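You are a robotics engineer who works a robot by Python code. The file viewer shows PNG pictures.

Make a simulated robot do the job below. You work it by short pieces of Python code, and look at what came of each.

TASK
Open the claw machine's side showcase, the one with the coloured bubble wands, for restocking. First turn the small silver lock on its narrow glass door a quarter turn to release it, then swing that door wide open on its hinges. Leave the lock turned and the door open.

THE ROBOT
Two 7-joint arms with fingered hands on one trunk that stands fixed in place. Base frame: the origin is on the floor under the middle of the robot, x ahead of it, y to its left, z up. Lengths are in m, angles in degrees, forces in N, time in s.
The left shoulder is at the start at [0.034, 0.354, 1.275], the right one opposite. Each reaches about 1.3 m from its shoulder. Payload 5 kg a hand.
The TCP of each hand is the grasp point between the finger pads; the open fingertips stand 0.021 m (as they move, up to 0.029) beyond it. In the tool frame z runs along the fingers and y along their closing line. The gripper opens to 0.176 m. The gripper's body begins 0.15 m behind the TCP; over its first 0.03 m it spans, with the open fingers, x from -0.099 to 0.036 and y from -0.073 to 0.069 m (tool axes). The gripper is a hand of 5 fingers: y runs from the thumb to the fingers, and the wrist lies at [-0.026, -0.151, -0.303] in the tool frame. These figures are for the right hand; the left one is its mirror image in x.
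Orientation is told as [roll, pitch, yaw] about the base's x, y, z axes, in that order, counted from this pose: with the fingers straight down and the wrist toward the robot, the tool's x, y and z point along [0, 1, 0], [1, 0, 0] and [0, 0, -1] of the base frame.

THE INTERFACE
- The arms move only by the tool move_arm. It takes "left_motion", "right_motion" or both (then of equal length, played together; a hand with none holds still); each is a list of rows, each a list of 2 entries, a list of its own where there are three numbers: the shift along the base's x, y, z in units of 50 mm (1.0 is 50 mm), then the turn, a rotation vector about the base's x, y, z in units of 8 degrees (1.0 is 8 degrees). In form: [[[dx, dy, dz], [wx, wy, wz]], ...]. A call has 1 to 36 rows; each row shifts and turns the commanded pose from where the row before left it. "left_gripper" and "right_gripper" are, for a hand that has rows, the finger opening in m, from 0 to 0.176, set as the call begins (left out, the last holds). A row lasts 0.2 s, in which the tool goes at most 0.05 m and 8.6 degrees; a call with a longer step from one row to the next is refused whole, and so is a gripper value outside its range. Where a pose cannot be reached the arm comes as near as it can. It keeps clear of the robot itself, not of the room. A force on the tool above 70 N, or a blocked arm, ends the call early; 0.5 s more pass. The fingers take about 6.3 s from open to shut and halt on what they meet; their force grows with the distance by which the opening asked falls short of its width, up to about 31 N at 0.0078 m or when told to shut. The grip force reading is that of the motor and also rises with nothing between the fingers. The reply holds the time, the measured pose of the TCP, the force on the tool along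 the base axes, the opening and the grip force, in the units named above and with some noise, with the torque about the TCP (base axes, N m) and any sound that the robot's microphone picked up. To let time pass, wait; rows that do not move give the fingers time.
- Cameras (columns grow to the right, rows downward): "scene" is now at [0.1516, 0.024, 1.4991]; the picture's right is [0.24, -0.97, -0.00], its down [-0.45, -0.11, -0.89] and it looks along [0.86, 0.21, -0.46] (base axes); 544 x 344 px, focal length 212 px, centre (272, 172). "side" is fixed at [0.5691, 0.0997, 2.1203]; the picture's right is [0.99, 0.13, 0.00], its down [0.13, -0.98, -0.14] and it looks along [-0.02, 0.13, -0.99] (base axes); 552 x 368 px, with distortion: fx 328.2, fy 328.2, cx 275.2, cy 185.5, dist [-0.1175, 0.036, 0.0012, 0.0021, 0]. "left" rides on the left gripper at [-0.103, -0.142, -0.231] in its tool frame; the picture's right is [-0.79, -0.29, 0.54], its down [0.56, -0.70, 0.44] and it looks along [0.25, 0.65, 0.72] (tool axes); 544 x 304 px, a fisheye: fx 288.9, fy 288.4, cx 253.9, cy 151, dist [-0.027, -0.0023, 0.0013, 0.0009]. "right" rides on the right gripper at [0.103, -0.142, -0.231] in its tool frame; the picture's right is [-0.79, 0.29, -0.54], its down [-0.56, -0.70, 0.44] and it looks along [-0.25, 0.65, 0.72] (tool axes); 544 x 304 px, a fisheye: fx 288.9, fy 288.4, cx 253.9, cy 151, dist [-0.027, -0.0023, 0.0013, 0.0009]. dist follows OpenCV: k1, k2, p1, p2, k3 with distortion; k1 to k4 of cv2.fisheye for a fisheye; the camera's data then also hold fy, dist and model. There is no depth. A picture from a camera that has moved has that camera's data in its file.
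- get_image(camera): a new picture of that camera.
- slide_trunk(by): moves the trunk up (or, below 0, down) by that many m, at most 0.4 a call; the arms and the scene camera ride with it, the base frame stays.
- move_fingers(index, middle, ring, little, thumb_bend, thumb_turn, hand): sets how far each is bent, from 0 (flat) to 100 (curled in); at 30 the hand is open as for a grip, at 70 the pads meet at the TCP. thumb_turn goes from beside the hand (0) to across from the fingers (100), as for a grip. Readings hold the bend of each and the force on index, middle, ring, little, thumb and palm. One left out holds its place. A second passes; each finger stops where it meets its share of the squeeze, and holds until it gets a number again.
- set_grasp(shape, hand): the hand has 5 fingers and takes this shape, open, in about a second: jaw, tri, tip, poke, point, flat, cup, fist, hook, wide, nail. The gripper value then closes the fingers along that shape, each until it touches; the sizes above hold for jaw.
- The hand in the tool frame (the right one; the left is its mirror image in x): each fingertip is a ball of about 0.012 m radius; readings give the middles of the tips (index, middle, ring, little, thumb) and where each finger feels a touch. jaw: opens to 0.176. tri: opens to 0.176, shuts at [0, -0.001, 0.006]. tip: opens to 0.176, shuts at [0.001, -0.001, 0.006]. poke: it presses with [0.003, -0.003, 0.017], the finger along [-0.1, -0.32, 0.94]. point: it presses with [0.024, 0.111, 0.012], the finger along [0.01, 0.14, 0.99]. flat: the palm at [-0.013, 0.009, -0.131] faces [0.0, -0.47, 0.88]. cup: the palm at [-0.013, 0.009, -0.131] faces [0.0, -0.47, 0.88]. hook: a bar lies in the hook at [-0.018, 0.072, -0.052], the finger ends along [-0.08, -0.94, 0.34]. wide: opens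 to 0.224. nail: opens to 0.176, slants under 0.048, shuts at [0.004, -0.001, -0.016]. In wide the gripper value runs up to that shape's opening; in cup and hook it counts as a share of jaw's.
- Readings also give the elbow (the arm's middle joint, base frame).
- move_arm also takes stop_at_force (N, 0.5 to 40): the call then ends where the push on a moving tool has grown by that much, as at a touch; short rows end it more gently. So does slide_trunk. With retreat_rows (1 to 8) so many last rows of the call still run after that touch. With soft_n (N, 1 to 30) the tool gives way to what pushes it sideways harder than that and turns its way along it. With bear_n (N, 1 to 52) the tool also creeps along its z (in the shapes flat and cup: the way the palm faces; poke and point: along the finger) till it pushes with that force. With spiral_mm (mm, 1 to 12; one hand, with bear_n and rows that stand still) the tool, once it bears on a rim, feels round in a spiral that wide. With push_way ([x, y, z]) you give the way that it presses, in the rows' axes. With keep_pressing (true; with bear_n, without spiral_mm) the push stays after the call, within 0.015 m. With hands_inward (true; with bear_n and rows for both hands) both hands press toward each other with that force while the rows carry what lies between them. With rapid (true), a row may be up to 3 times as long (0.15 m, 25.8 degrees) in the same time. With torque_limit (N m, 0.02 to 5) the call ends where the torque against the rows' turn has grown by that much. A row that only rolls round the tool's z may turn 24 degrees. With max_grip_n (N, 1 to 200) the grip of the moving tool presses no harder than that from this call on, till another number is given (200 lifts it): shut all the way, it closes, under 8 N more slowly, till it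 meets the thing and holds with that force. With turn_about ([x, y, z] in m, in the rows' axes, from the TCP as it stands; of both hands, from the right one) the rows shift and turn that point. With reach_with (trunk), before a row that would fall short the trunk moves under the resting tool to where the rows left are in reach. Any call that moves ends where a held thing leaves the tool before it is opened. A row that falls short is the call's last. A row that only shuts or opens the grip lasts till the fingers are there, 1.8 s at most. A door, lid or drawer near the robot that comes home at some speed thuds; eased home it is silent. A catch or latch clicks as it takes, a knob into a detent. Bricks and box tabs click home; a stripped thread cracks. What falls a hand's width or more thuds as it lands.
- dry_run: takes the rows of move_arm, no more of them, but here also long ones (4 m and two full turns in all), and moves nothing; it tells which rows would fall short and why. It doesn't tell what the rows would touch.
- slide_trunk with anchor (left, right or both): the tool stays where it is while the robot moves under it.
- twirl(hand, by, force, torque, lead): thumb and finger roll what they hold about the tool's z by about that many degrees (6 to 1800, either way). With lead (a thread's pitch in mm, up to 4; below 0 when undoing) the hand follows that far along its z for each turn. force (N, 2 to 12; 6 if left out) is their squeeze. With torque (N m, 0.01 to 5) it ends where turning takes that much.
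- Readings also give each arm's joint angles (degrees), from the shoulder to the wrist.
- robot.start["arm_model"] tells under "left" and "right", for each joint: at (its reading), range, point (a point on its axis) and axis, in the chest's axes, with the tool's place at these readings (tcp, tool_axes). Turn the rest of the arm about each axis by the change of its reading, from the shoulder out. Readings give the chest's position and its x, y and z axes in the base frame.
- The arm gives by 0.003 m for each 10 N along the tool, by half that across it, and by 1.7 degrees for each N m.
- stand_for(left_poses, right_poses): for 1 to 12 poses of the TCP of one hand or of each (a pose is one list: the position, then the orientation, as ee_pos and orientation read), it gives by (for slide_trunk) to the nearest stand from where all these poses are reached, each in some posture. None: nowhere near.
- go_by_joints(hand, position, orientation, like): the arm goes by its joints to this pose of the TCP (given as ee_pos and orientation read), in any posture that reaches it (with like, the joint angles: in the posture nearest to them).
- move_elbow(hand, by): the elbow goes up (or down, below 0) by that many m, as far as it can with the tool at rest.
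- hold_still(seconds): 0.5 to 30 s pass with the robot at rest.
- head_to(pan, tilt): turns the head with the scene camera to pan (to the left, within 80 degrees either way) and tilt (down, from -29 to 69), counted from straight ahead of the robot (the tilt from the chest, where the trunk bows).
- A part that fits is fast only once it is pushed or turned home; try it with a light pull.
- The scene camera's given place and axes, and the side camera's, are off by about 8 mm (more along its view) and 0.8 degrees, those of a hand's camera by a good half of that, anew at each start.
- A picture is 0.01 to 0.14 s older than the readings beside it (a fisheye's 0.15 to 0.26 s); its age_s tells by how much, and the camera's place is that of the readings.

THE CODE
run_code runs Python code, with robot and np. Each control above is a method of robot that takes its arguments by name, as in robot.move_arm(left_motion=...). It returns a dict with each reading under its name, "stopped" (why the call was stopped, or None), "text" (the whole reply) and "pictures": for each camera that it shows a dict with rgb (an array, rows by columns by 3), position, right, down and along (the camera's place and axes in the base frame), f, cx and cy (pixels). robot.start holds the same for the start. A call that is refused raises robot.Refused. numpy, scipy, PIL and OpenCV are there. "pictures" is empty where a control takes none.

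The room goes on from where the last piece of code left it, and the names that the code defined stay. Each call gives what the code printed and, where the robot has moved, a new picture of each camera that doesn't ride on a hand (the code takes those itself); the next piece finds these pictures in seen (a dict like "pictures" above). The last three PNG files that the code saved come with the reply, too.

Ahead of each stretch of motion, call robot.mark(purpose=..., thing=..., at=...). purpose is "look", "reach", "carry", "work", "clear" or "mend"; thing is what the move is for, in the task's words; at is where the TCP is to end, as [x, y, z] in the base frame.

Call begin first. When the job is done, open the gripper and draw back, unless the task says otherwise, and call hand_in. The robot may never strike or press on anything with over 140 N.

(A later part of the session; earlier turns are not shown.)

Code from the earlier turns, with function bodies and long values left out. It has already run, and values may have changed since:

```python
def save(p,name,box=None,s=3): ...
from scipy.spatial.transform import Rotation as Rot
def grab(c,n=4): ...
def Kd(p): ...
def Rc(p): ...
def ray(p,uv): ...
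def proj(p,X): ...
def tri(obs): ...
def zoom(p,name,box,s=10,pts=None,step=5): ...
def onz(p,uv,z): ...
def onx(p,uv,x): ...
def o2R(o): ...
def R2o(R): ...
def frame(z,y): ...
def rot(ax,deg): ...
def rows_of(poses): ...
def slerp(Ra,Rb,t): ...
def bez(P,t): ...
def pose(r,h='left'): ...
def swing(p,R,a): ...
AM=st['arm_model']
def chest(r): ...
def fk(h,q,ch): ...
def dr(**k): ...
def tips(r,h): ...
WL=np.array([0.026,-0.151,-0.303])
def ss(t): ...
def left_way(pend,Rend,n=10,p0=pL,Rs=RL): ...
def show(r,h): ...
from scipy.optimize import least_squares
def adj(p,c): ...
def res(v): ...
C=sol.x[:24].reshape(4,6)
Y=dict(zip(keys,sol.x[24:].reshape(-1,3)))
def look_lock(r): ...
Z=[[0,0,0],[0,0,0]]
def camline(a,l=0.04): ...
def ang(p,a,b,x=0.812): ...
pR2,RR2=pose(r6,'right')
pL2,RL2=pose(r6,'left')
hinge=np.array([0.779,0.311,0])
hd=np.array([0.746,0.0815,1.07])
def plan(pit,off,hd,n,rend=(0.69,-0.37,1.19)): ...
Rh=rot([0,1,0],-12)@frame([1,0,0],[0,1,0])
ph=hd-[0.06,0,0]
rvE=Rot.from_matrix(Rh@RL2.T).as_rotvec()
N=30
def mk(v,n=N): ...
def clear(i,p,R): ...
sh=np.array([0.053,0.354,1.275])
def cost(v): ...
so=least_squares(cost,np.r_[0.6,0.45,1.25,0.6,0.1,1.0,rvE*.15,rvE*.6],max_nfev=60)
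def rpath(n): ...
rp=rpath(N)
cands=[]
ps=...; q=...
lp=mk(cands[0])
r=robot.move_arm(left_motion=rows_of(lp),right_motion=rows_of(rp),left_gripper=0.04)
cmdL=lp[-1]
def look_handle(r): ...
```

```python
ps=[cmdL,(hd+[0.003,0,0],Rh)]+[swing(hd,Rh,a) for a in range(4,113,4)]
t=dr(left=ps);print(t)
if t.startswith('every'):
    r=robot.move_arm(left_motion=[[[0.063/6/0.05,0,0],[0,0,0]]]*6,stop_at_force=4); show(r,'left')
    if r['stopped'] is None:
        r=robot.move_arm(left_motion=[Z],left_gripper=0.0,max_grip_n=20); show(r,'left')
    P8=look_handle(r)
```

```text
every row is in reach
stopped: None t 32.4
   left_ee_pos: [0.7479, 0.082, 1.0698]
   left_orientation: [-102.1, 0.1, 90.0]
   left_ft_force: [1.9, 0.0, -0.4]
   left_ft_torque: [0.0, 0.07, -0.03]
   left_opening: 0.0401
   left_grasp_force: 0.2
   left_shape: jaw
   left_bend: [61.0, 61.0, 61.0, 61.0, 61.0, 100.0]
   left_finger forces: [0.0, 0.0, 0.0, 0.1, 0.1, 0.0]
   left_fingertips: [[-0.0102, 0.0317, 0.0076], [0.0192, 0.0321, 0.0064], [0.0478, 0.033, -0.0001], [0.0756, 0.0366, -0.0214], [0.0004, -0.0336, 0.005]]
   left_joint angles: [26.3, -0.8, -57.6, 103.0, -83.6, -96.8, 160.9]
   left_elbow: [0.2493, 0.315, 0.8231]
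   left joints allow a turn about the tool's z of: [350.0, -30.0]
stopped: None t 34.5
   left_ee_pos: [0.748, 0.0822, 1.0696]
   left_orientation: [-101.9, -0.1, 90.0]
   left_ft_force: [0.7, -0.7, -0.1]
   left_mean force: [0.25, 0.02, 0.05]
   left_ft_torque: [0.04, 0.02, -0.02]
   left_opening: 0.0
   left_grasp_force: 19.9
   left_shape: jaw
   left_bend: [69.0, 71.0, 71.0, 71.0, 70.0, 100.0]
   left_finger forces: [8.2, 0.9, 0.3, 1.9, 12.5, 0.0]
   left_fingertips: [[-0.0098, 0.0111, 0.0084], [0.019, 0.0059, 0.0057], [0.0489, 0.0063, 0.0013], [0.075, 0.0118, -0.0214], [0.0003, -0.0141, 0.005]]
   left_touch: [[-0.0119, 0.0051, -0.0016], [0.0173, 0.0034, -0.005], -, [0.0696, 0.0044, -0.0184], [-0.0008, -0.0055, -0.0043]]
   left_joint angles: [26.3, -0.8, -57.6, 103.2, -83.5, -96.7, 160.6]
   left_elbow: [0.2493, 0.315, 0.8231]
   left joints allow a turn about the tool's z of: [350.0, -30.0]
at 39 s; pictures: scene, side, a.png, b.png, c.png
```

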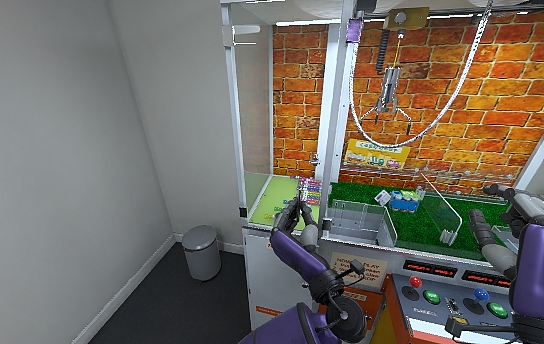

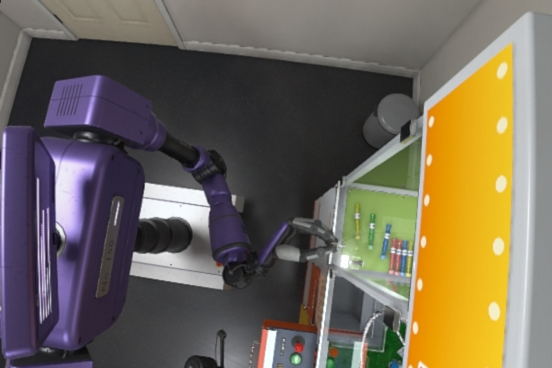

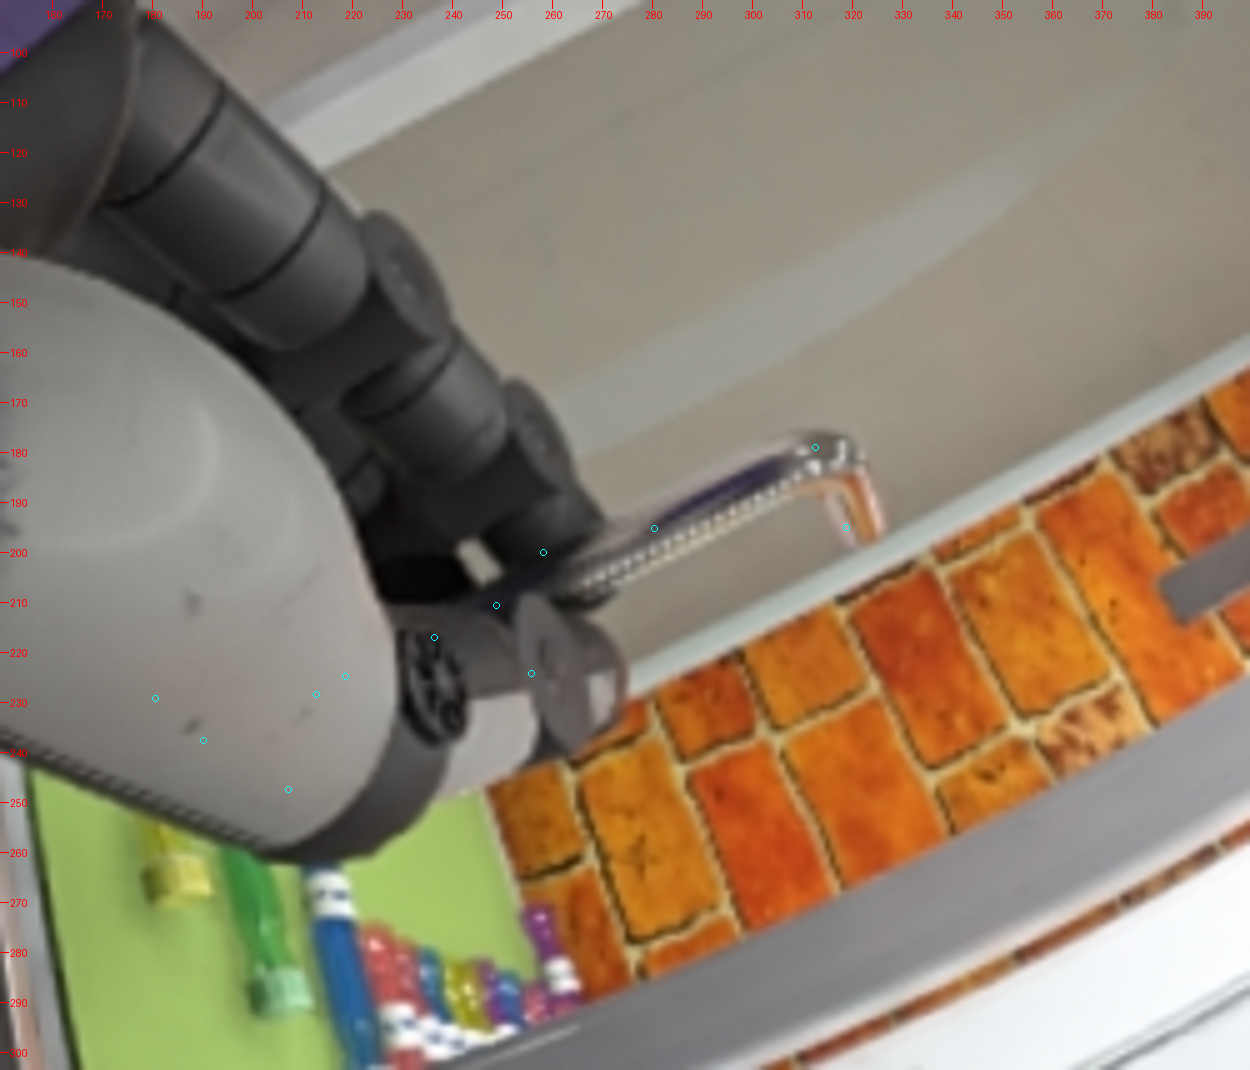

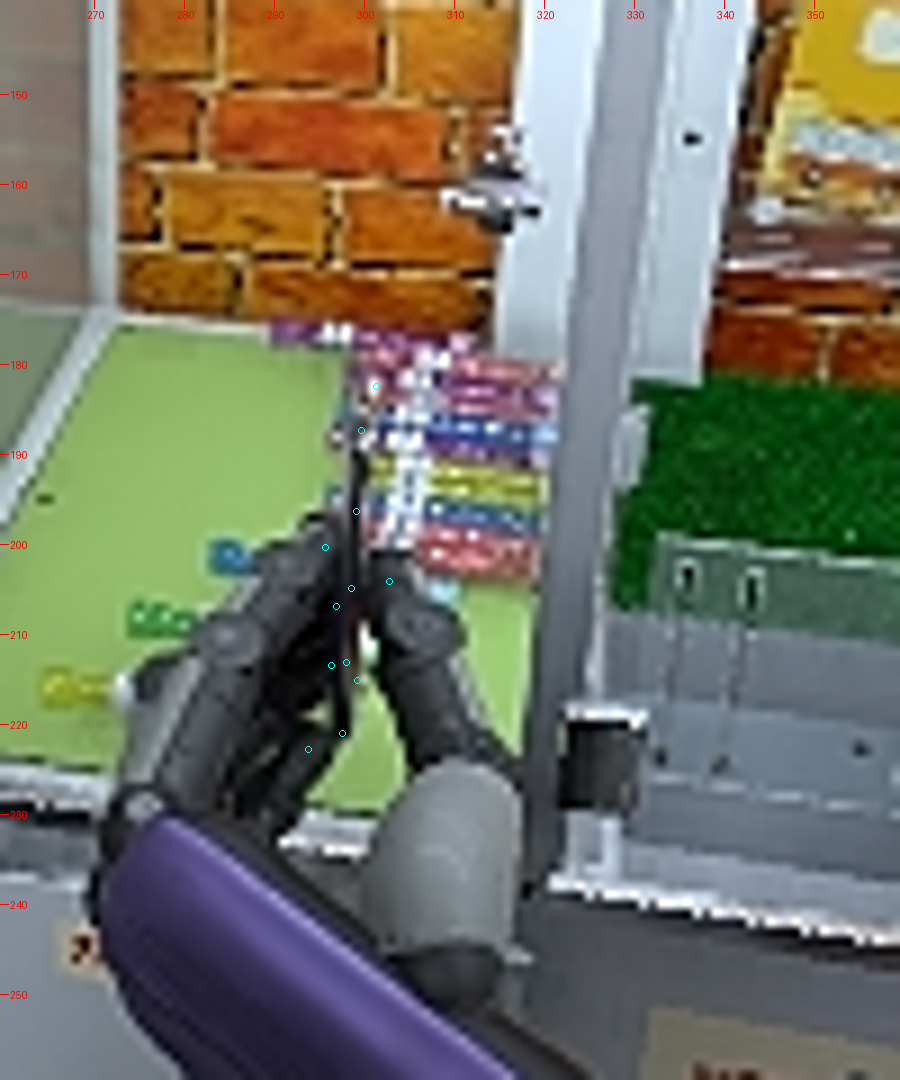

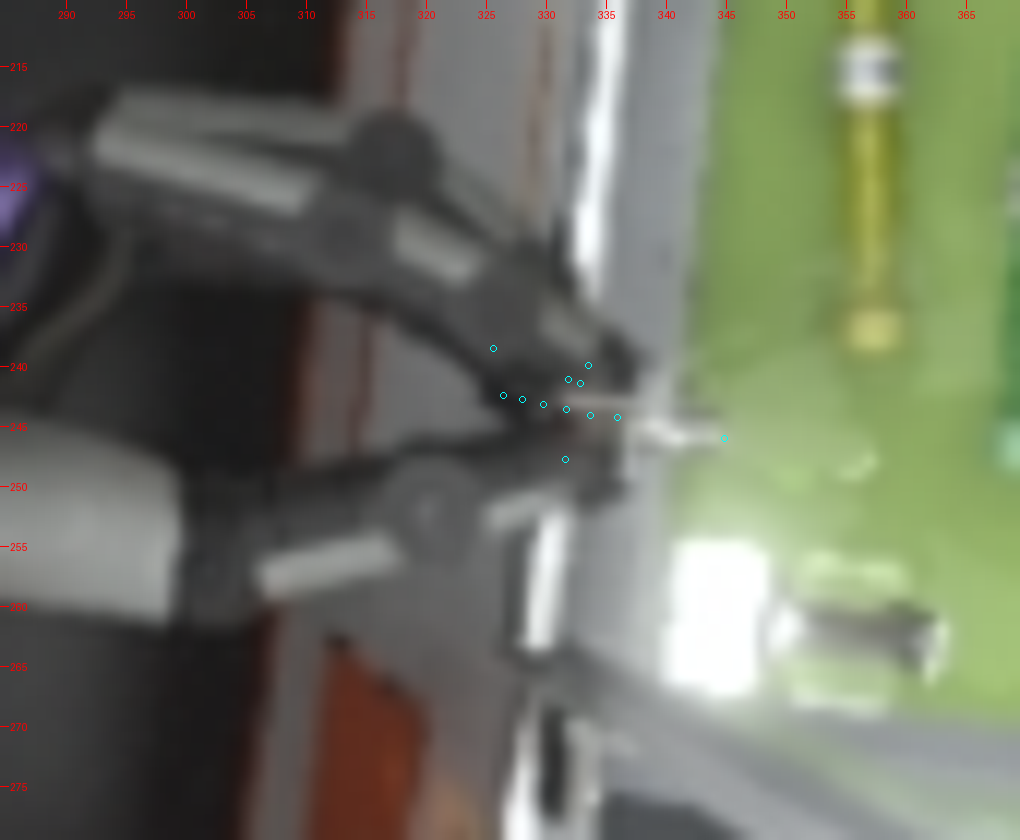

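```python
g0,Rg=pose(r,'left'); log=[r]
robot.mark(purpose='work',thing='narrow glass door',at=swing(g0,Rg,100)[0].tolist())
ps=[swing(g0,Rg,a) for a in (0,1,2.5,5,8,12,16,20,25,30)]
r=robot.move_arm(left_motion=rows_of(ps),stop_at_force=15); show(r,'left'); log.append(r)
def look_door(a):
    P={c:adj(grab(c),C[i]) for i,c in enumerate(['scene','side','left','right'])}
    T=[swing(np.array(k),np.eye(3),a)[0] for k in ([0.7455,0.0815,1.0],[0.7455,0.0815,1.14],Y['cam corner'],Y['rosette'],Y['rail right end'],Y['top hinge front lower-left'],Y['top hinge front lower-right'])]
    zoom(P['side'],'a.png',(200,100,430,290),5,pts=T,step=10)
    zoom(P['scene'],'b.png',(100,0,360,344),3.5,pts=T,step=20)
    zoom(P['left'],'c.png',(0,0,544,304),2.3,pts=T,step=20)
    return P
P9=look_door(30)
```

```text
stopped: None t 45.2
   left_ee_pos: [0.6362, 0.1265, 1.0702]
   left_orientation: [-101.8, 0.0, 60.4]
   left_ft_force: [0.8, 1.4, 0.1]
   left_ft_torque: [0.09, 0.1, 0.0]
   left_opening: 0.0
   left_grasp_force: 19.8
   left_shape: jaw
   left_bend: [70.0, 71.0, 71.0, 71.0, 70.0, 100.0]
   left_finger forces: [14.2, 1.2, 0.5, 4.6, 16.1, 0.1]
   left_fingertips: [[-0.0113, 0.0098, 0.0063], [0.017, 0.0044, 0.0063], [0.047, 0.0037, -0.0002], [0.074, 0.0124, -0.0217], [-0.0003, -0.0123, 0.0038]]
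   left_touch: [[-0.0126, 0.0048, -0.0025], [0.0139, 0.0018, -0.0028], [0.0459, 0.0041, -0.0143], [0.0702, 0.0047, -0.019], [-0.0018, -0.0051, -0.0049]]
   left_joint angles: [16.2, 27.1, -61.3, 134.1, -69.3, -78.1, 164.9]
   left_elbow: [0.1548, 0.556, 0.8343]
   left joints allow a turn about the tool's z of: [230.0, -40.0]
at 50 s; pictures: scene, side, a.png, b.png, c.png
```

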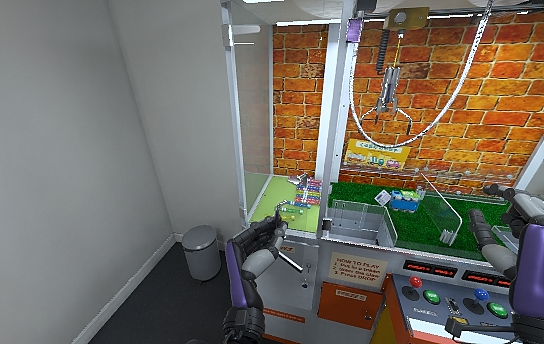

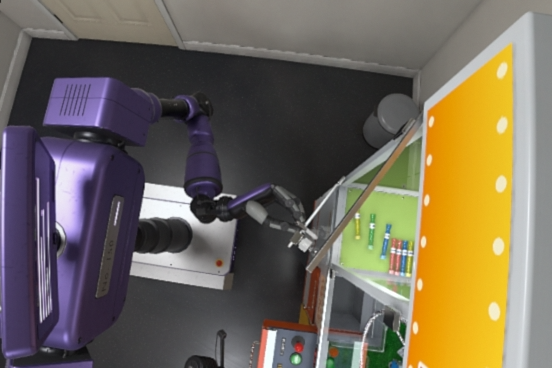

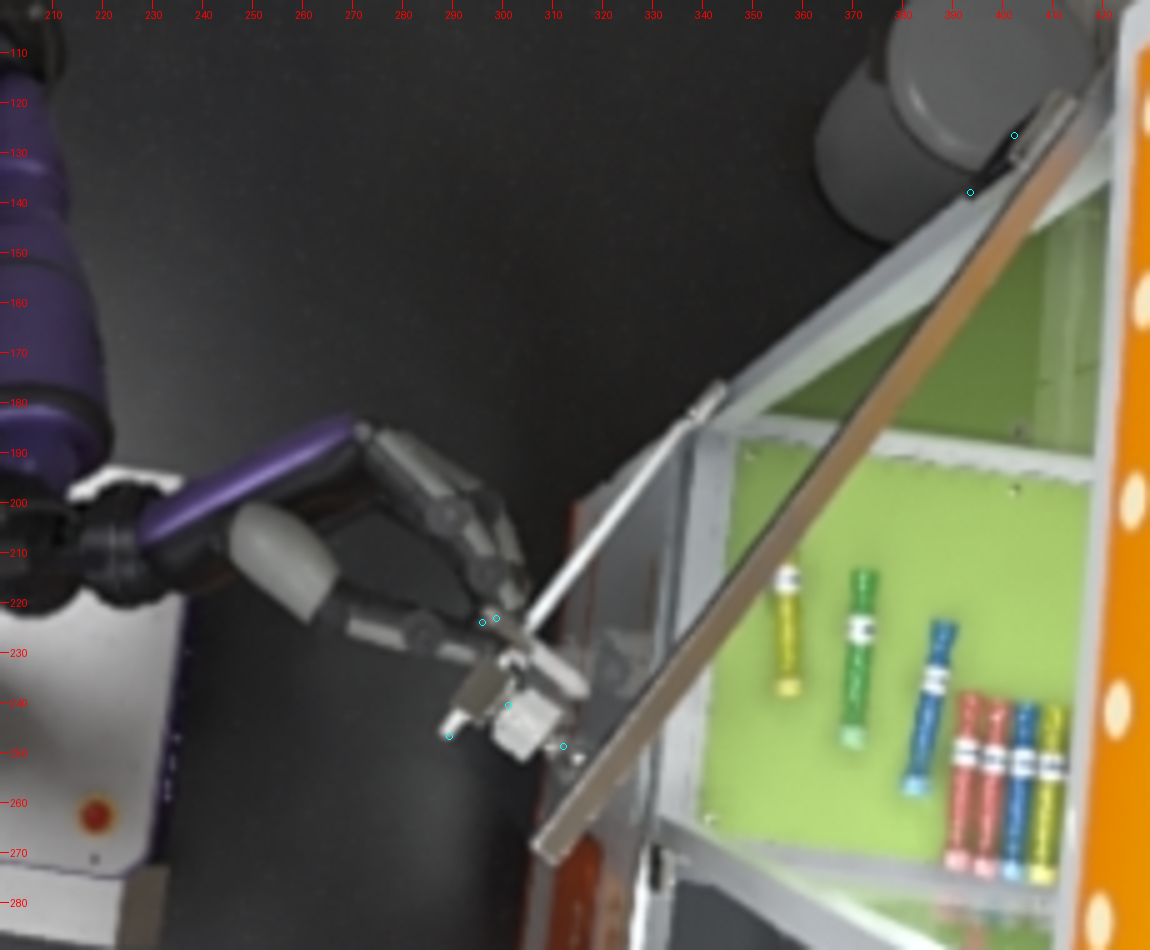

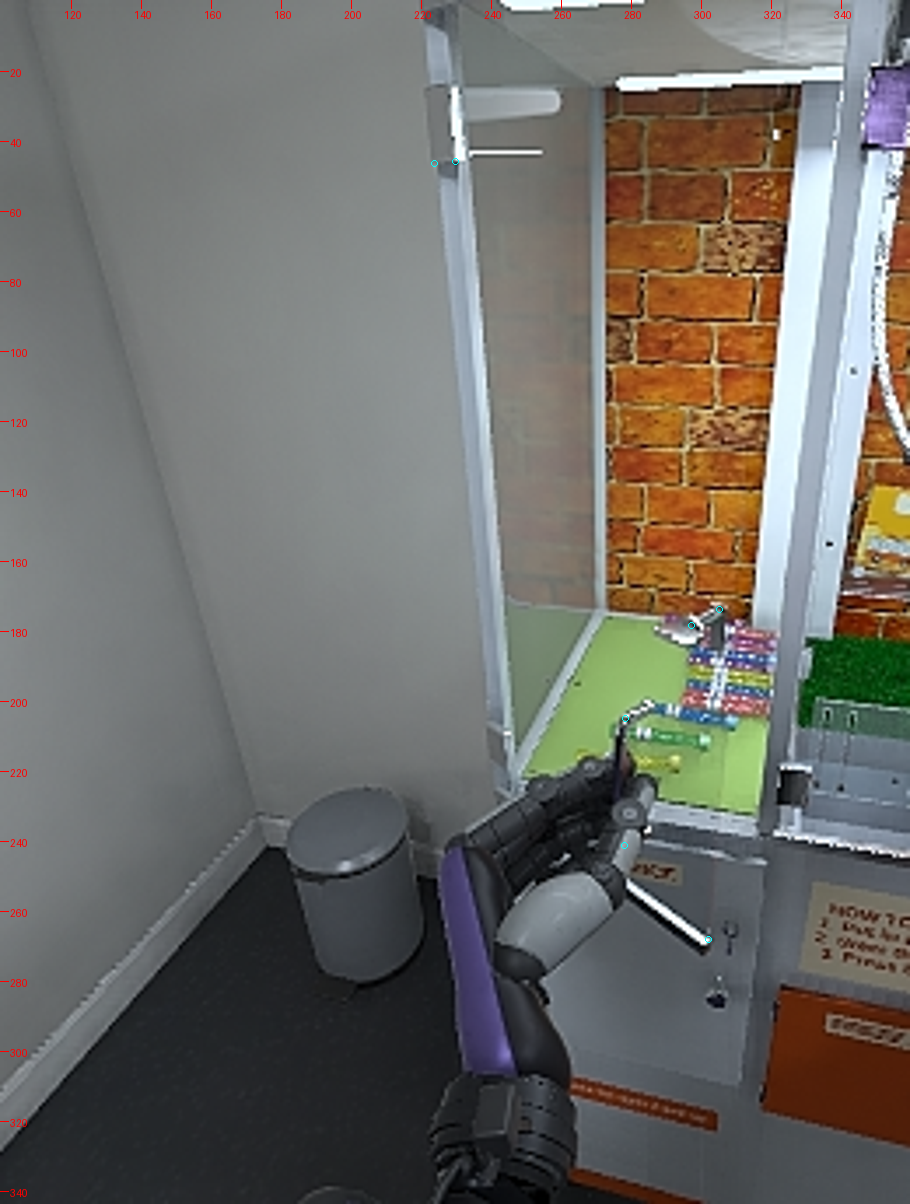

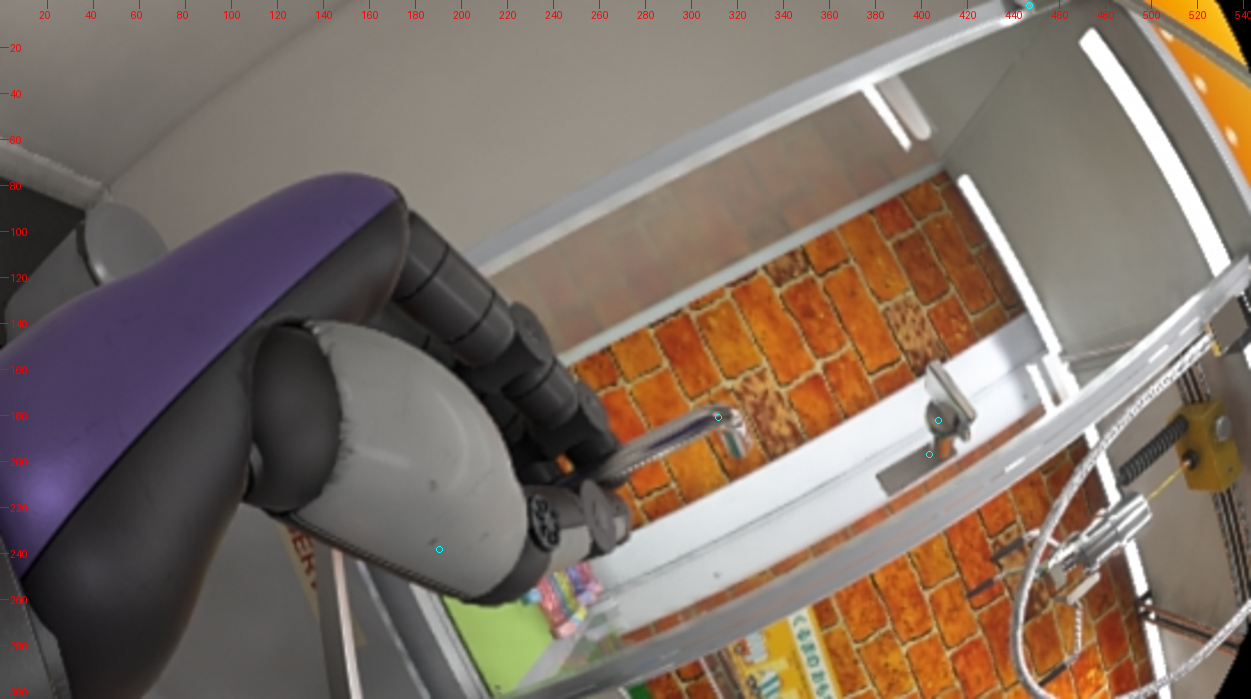

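```python
ps=[swing(g0,Rg,a) for a in list(np.arange(30,90.1,4))+[92.5,95,97.5,100]]
t=dr(left=ps);print(t)
if t.startswith('every'):
    r=robot.move_arm(left_motion=rows_of(ps),stop_at_force=7); show(r,'left'); log.append(r)
    p,R=pose(r,'left'); a=np.degrees(np.arctan2(*(g0-hinge)[1::-1])-np.arctan2(*(p-hinge)[1::-1]))%360; print(a)
    P10=look_door(a)
```

```text
every row is in reach
stopped: stopped in row 6 (left hand): the force on the tool changed by as much as was asked; the commanded pose now lies on the row's line, as far along as the tool got t 56.7
   left_ee_pos: [0.5789, 0.1901, 1.0714]
   left_orientation: [-102.2, 0.0, 37.7]
   left_ft_force: [-2.0, -1.7, -5.6]
   left_ft_torque: [0.02, -0.05, 0.0]
   left_opening: 0.0
   left_grasp_force: 19.4
   left_shape: jaw
   left_bend: [70.0, 72.0, 71.0, 71.0, 70.0, 100.0]
   left_finger forces: [12.5, 0.0, 0.0, 2.4, 17.6, 0.0]
   left_fingertips: [[-0.0103, 0.0079, 0.0068], [0.0192, 0.0026, 0.0051], [0.0483, 0.0034, -0.0001], [0.0743, 0.0126, -0.0226], [-0.0001, -0.0135, 0.005]]
   left_touch: [[-0.0108, 0.0032, -0.0044], -, -, [0.0708, 0.0049, -0.0214], [-0.0005, -0.0057, -0.0064]]
   left_joint angles: [-11.4, 40.3, -28.4, 143.6, -57.6, -35.1, 172.9]
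   left_elbow: [-0.0328, 0.6641, 0.8893]
   left joints allow a turn about the tool's z of: [10.0, 0.0]
   stopped in row 6 (left hand): the force on the tool changed by as much as was asked; the commanded pose now lies on the row's line, as far along as the tool got
51.14372567693795
at 61 s; pictures: scene, side, a.png, b.png, c.png
```

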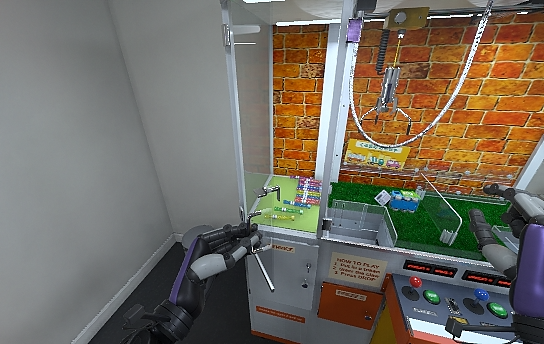

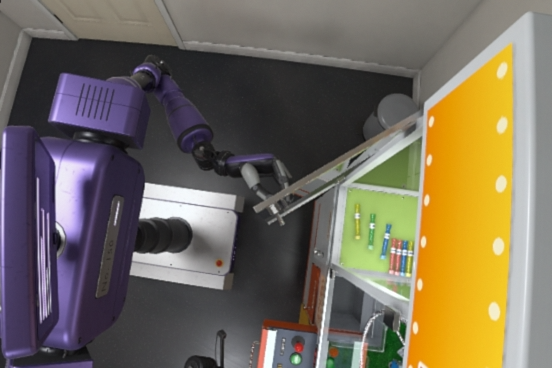

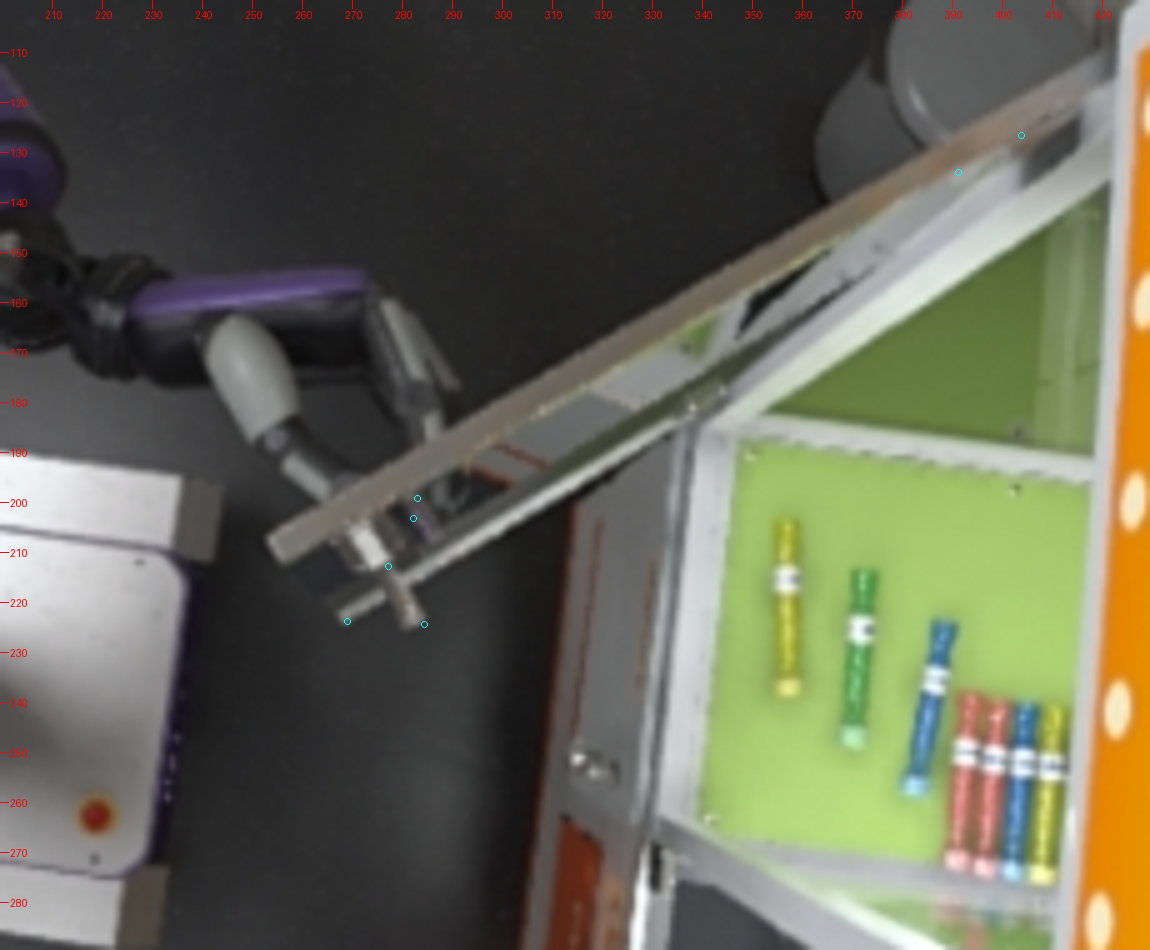

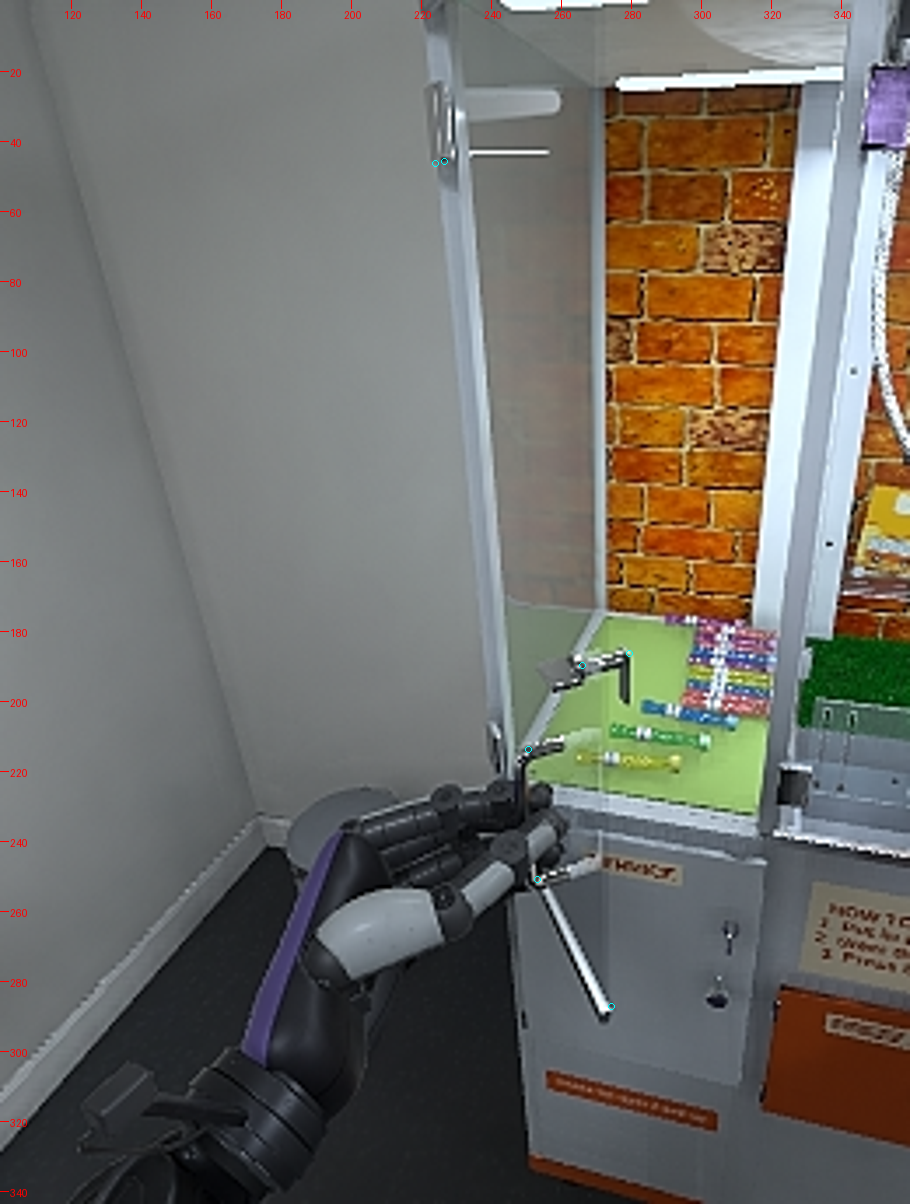

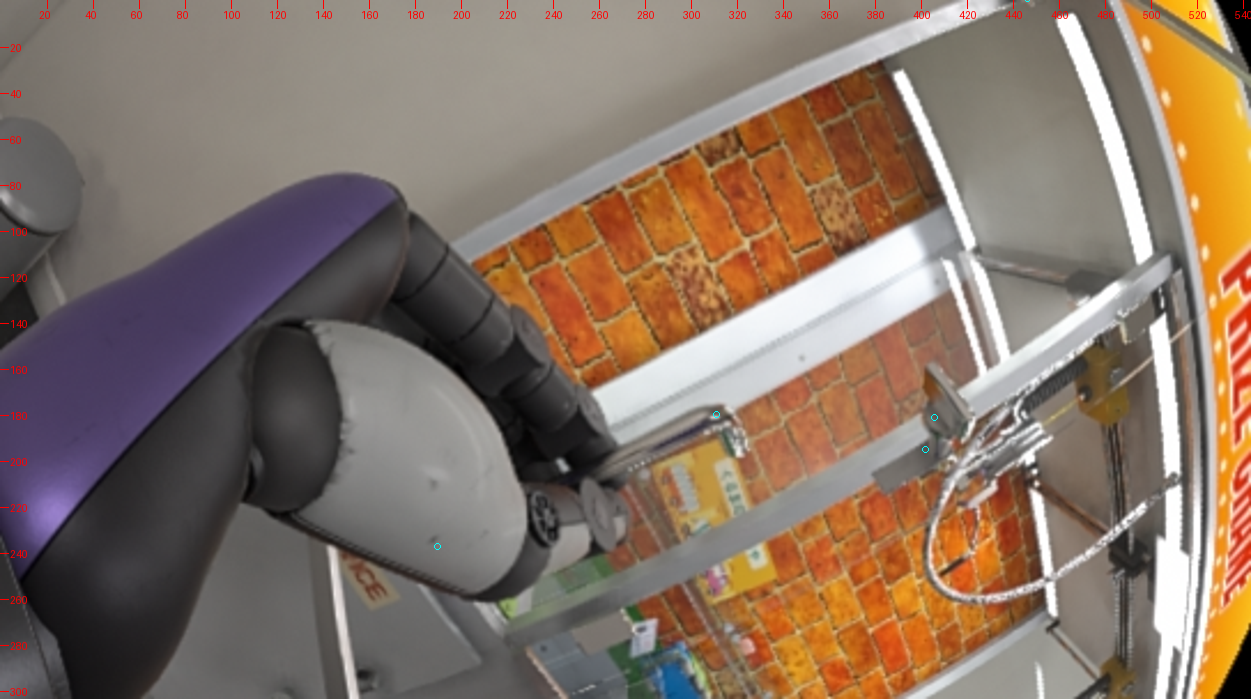

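```python
print(r['chest position'],r['chest axes'],r['trunk travel left (down, up)'])
ps=[swing(g0,Rg,a) for a in np.arange(52,100.1,2)]
print(dr(left=ps))
c,Cx=chest(r); M=rot([0,1,0],0.85); chc=(M@c,M@Cx)
q0=np.array(r['left_joint angles']); print(fk('left',q0,chc)[0],pose(r,'left')[0])
rng=np.array(AM['left']['range'])
for dz in (0,0.08):
    q=q0.copy(); ch=(chc[0]+[0,0,dz],chc[1])
    for a in (52,56,60,65,70,80,90,100):
        p,R=swing(g0,Rg,a); qp=q.copy()
        def f(q):
            pp,RR_,_,_=fk('left',q,ch); m=np.minimum(q-rng[:,0],rng[:,1]-q)
            return np.r_[1000*(pp-p),300*Rot.from_matrix(RR_@R.T).as_rotvec(),0.005*(q-qp),0.03*np.maximum(0,10-m)]
        q=least_squares(f,q).x; print(dz,a,q.round(0),fk('left',q,ch)[2][3].round(2))
```

```text
[0.0321, -0.0, 1.2756] [[0.9977, 0.0, -0.0681], [0.0, 1.0, -0.0003], [0.0681, 0.0003, 0.9977]] [-0.434, 0.367]
every row is in reach
[0.5799 0.1907 1.0731] [0.5789 0.1901 1.0714]
0 52 [-17.  32. -21. 143. -51. -27. 163.] [-0.07  0.61  0.86]
0 56 [-20.  34. -15. 143. -45. -20. 162.] [-0.08  0.63  0.88]
0 60 [-22.  36. -10. 143. -40. -13. 162.] [-0.09  0.65  0.89]
0 65 [-24.  40.  -4. 141. -33.  -5. 162.] [-0.1   0.67  0.92]
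0 70 [-26.  43.   1. 138. -27.   2. 162.] [-0.1   0.7   0.94]
0 80 [-27.  51.   7. 131. -17.  17. 162.] [-0.07  0.75  0.99]
0 90 [-24.  60.   8. 122.  -9.  32. 162.] [-0.03  0.79  1.04]
0 100 [-15.  68.  -1. 111.  -3.  47. 162.] [0.03 0.82 1.08]
0.08 52 [-25.  17. -13. 135. -58.  -8. 163.] [-0.15  0.49  0.92]
0.08 56 [-25.  21. -10. 135. -52.  -4. 162.] [-0.15  0.53  0.93]
0.08 60 [-26.  25.  -7. 134. -47.   1. 162.] [-0.14  0.56  0.94]
0.08 65 [-26.  30.  -3. 132. -40.   6. 162.] [-0.14  0.6   0.96]
0.08 70 [-26.  34.   0. 130. -35.  12. 162.] [-0.12  0.63  0.98]
0.08 80 [-25.  43.   3. 123. -25.  25. 162.] [-0.09  0.7   1.02]
0.08 90 [-21.  52.   2. 115. -17.  38. 162.] [-0.04  0.75  1.06]
0.08 100 [-11.  60.  -6. 104. -11.  51. 163.] [0.02 0.79 1.1 ]
at 64 s; pictures: scene, side
```

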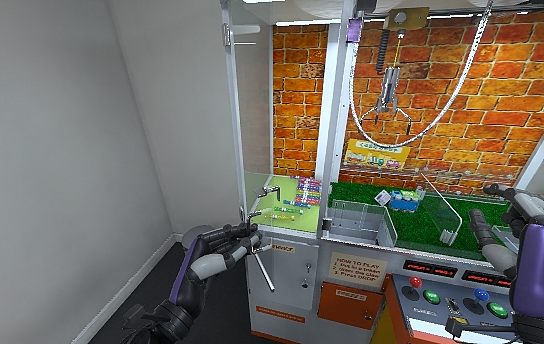

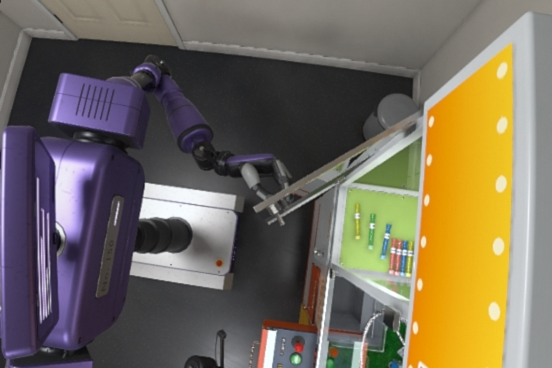

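```python
g1=g0-[0,0,0.0015]
ps=[swing(g0,Rg,52)]+[swing(g1,Rg,a) for a in np.arange(54,90.1,3)]
robot.mark(purpose='work',thing='narrow glass door',at=ps[-1][0].tolist())
r=robot.move_arm(left_motion=rows_of(ps),stop_at_force=14); show(r,'left'); log.append(r)
def door_angle(r):
    p,R=pose(r,'left'); return np.degrees(np.arctan2(*(g0-hinge)[1::-1])-np.arctan2(*(p-hinge)[1::-1]))%360
a=door_angle(r);print(a)
P11=look_door(a)
```

```text
stopped: None t 70.5
   left_ee_pos: [0.5465, 0.3393, 1.0717]
   left_orientation: [-102.0, -0.4, 0.0]
   left_ft_force: [-11.9, 1.4, 0.1]
   left_ft_torque: [0.11, 0.1, 0.12]
   left_opening: 0.0
   left_grasp_force: 19.8
   left_shape: jaw
   left_bend: [71.0, 72.0, 72.0, 71.0, 70.0, 100.0]
   left_finger forces: [9.0, 0.1, 1.6, 0.3, 20.5, 0.1]
   left_fingertips: [[-0.0107, 0.0074, 0.0053], [0.0186, 0.0014, 0.0034], [0.0471, 0.0021, -0.0011], [0.074, 0.012, -0.0208], [0.0001, -0.0137, 0.0051]]
   left_touch: [[-0.0116, 0.0026, -0.0024], -, [0.0535, -0.0028, 0.0129], -, [-0.0018, -0.0076, -0.0069]]
   left_joint angles: [-23.6, 56.1, 9.1, 122.1, -16.3, 32.8, 169.0]
   left_elbow: [-0.0528, 0.7722, 1.0153]
   left joints allow a turn about the tool's z of: [360.0, -20.0]
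89.22393676412827
at 75 s; pictures: scene, side, a.png, b.png, c.png
```

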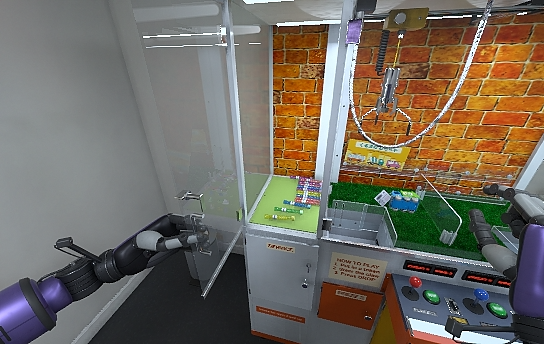

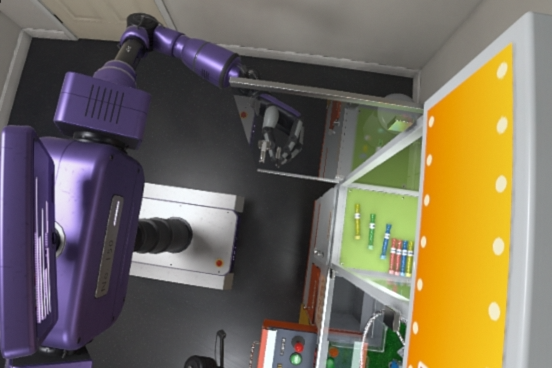

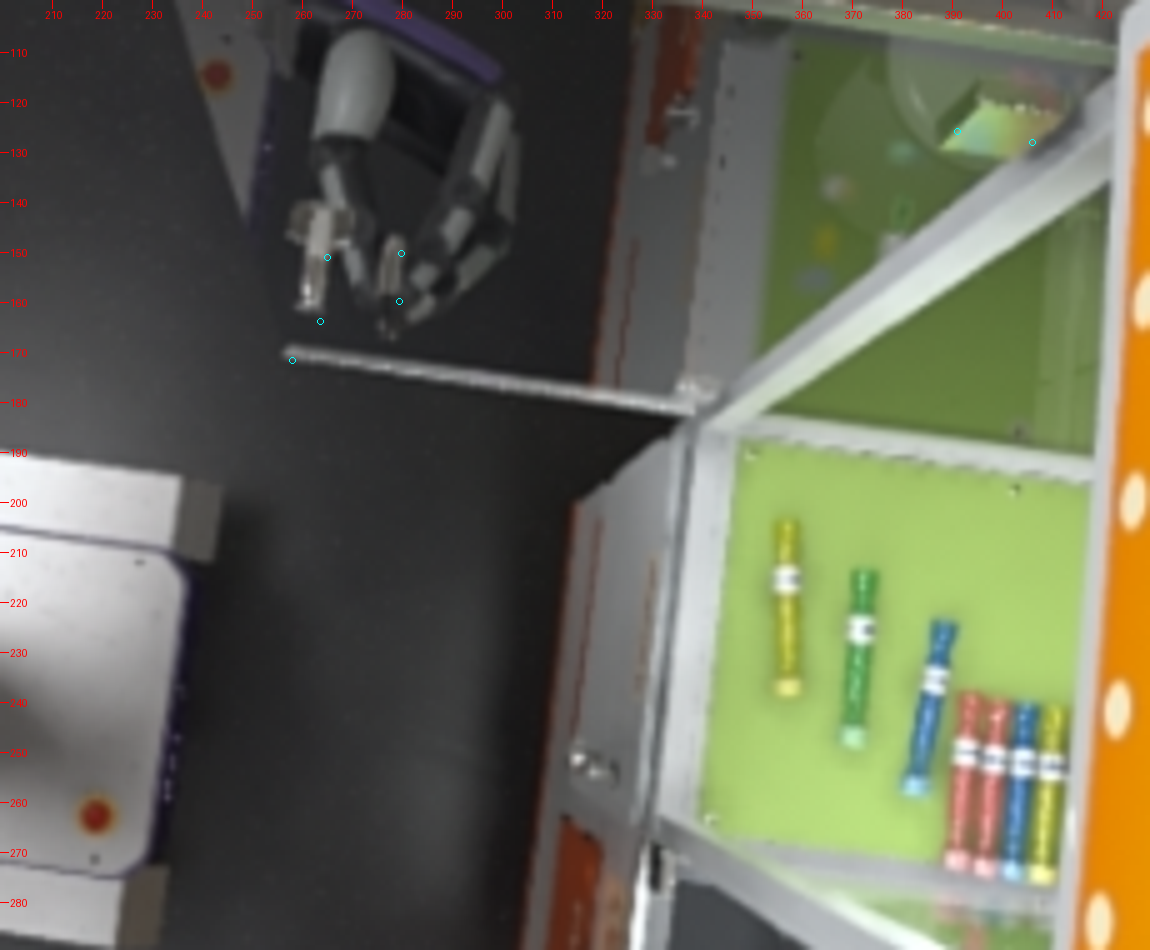

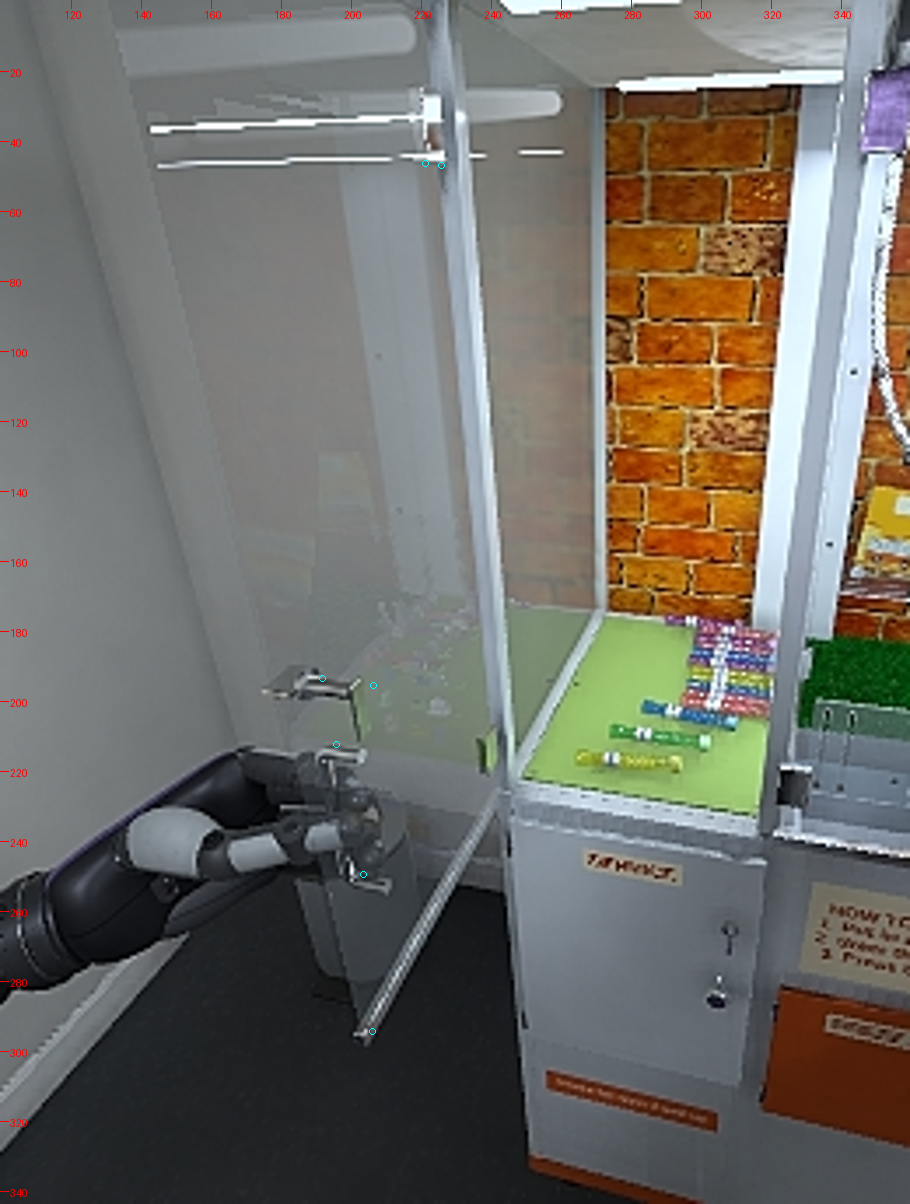

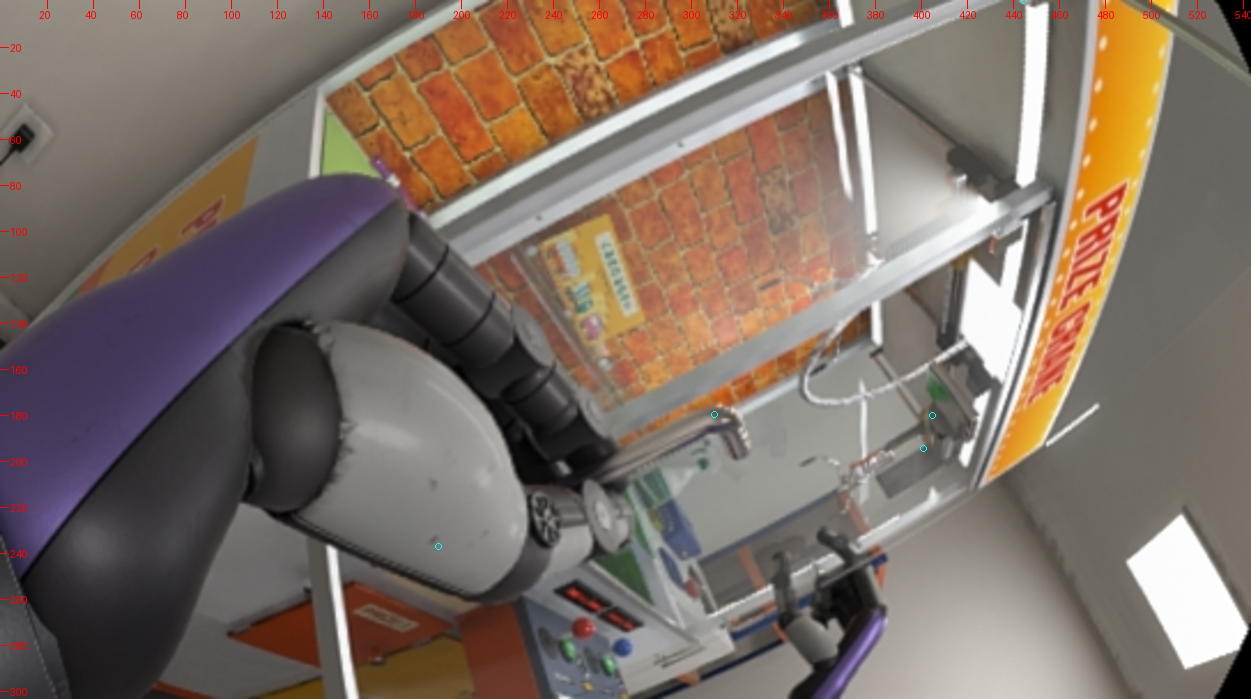

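```python
hinge=np.array([0.777,0.313,0]); 
p90=np.array([0.5455,0.342,1.069]); R90=rot([0,0,1],-90)@Rg
robot.mark(purpose='work',thing='narrow glass door',at=swing(p90,R90,10)[0].tolist())
r=robot.move_arm(left_motion=rows_of([(p90+[0.004,0,0],R90),swing(p90,R90,1)])); print(r['left_ft_force'],r['stopped'])
if np.linalg.norm(r['left_ft_force'])<9:
    r=robot.move_arm(left_motion=rows_of([swing(p90,R90,a) for a in (1,3,5,7,9,10)]),stop_at_force=6)
show(r,'left'); a=door_angle(r);print(a)
```

```text
[-3.1, 0.2, 2.8] None
stopped: stopped in row 5 (left hand): the force on the tool changed by as much as was asked; the commanded pose now lies on the row's line, as far along as the tool got t 78.5
   left_ee_pos: [0.5496, 0.3735, 1.0716]
   left_orientation: [-102.2, -0.3, -8.9]
   left_ft_force: [-6.1, 1.5, -4.6]
   left_ft_torque: [0.11, 0.06, 0.06]
   left_opening: 0.0
   left_grasp_force: 20.3
   left_shape: jaw
   left_bend: [70.0, 72.0, 72.0, 71.0, 70.0, 100.0]
   left_finger forces: [9.1, 0.0, 1.6, 1.2, 17.2, 0.0]
   left_fingertips: [[-0.011, 0.0076, 0.0072], [0.0194, 0.0008, 0.0046], [0.047, 0.0016, -0.0003], [0.0738, 0.0128, -0.0222], [0.0009, -0.0133, 0.005]]
   left_touch: [[-0.0124, 0.0031, -0.0042], -, [0.0539, -0.0032, 0.0118], [0.0699, 0.0041, -0.0213], [-0.0002, -0.0059, -0.0069]]
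   left_joint angles: [-17.6, 66.4, 1.7, 113.0, -4.2, 45.0, 162.7]
   left_elbow: [-0.0038, 0.8133, 1.0793]
   left joints allow a turn about the tool's z of: [130.0, -60.0]
   stopped in row 5 (left hand): the force on the tool changed by as much as was asked; the commanded pose now lies on the row's line, as far along as the tool got
97.736801737051
at 79 s; pictures: scene, side
```

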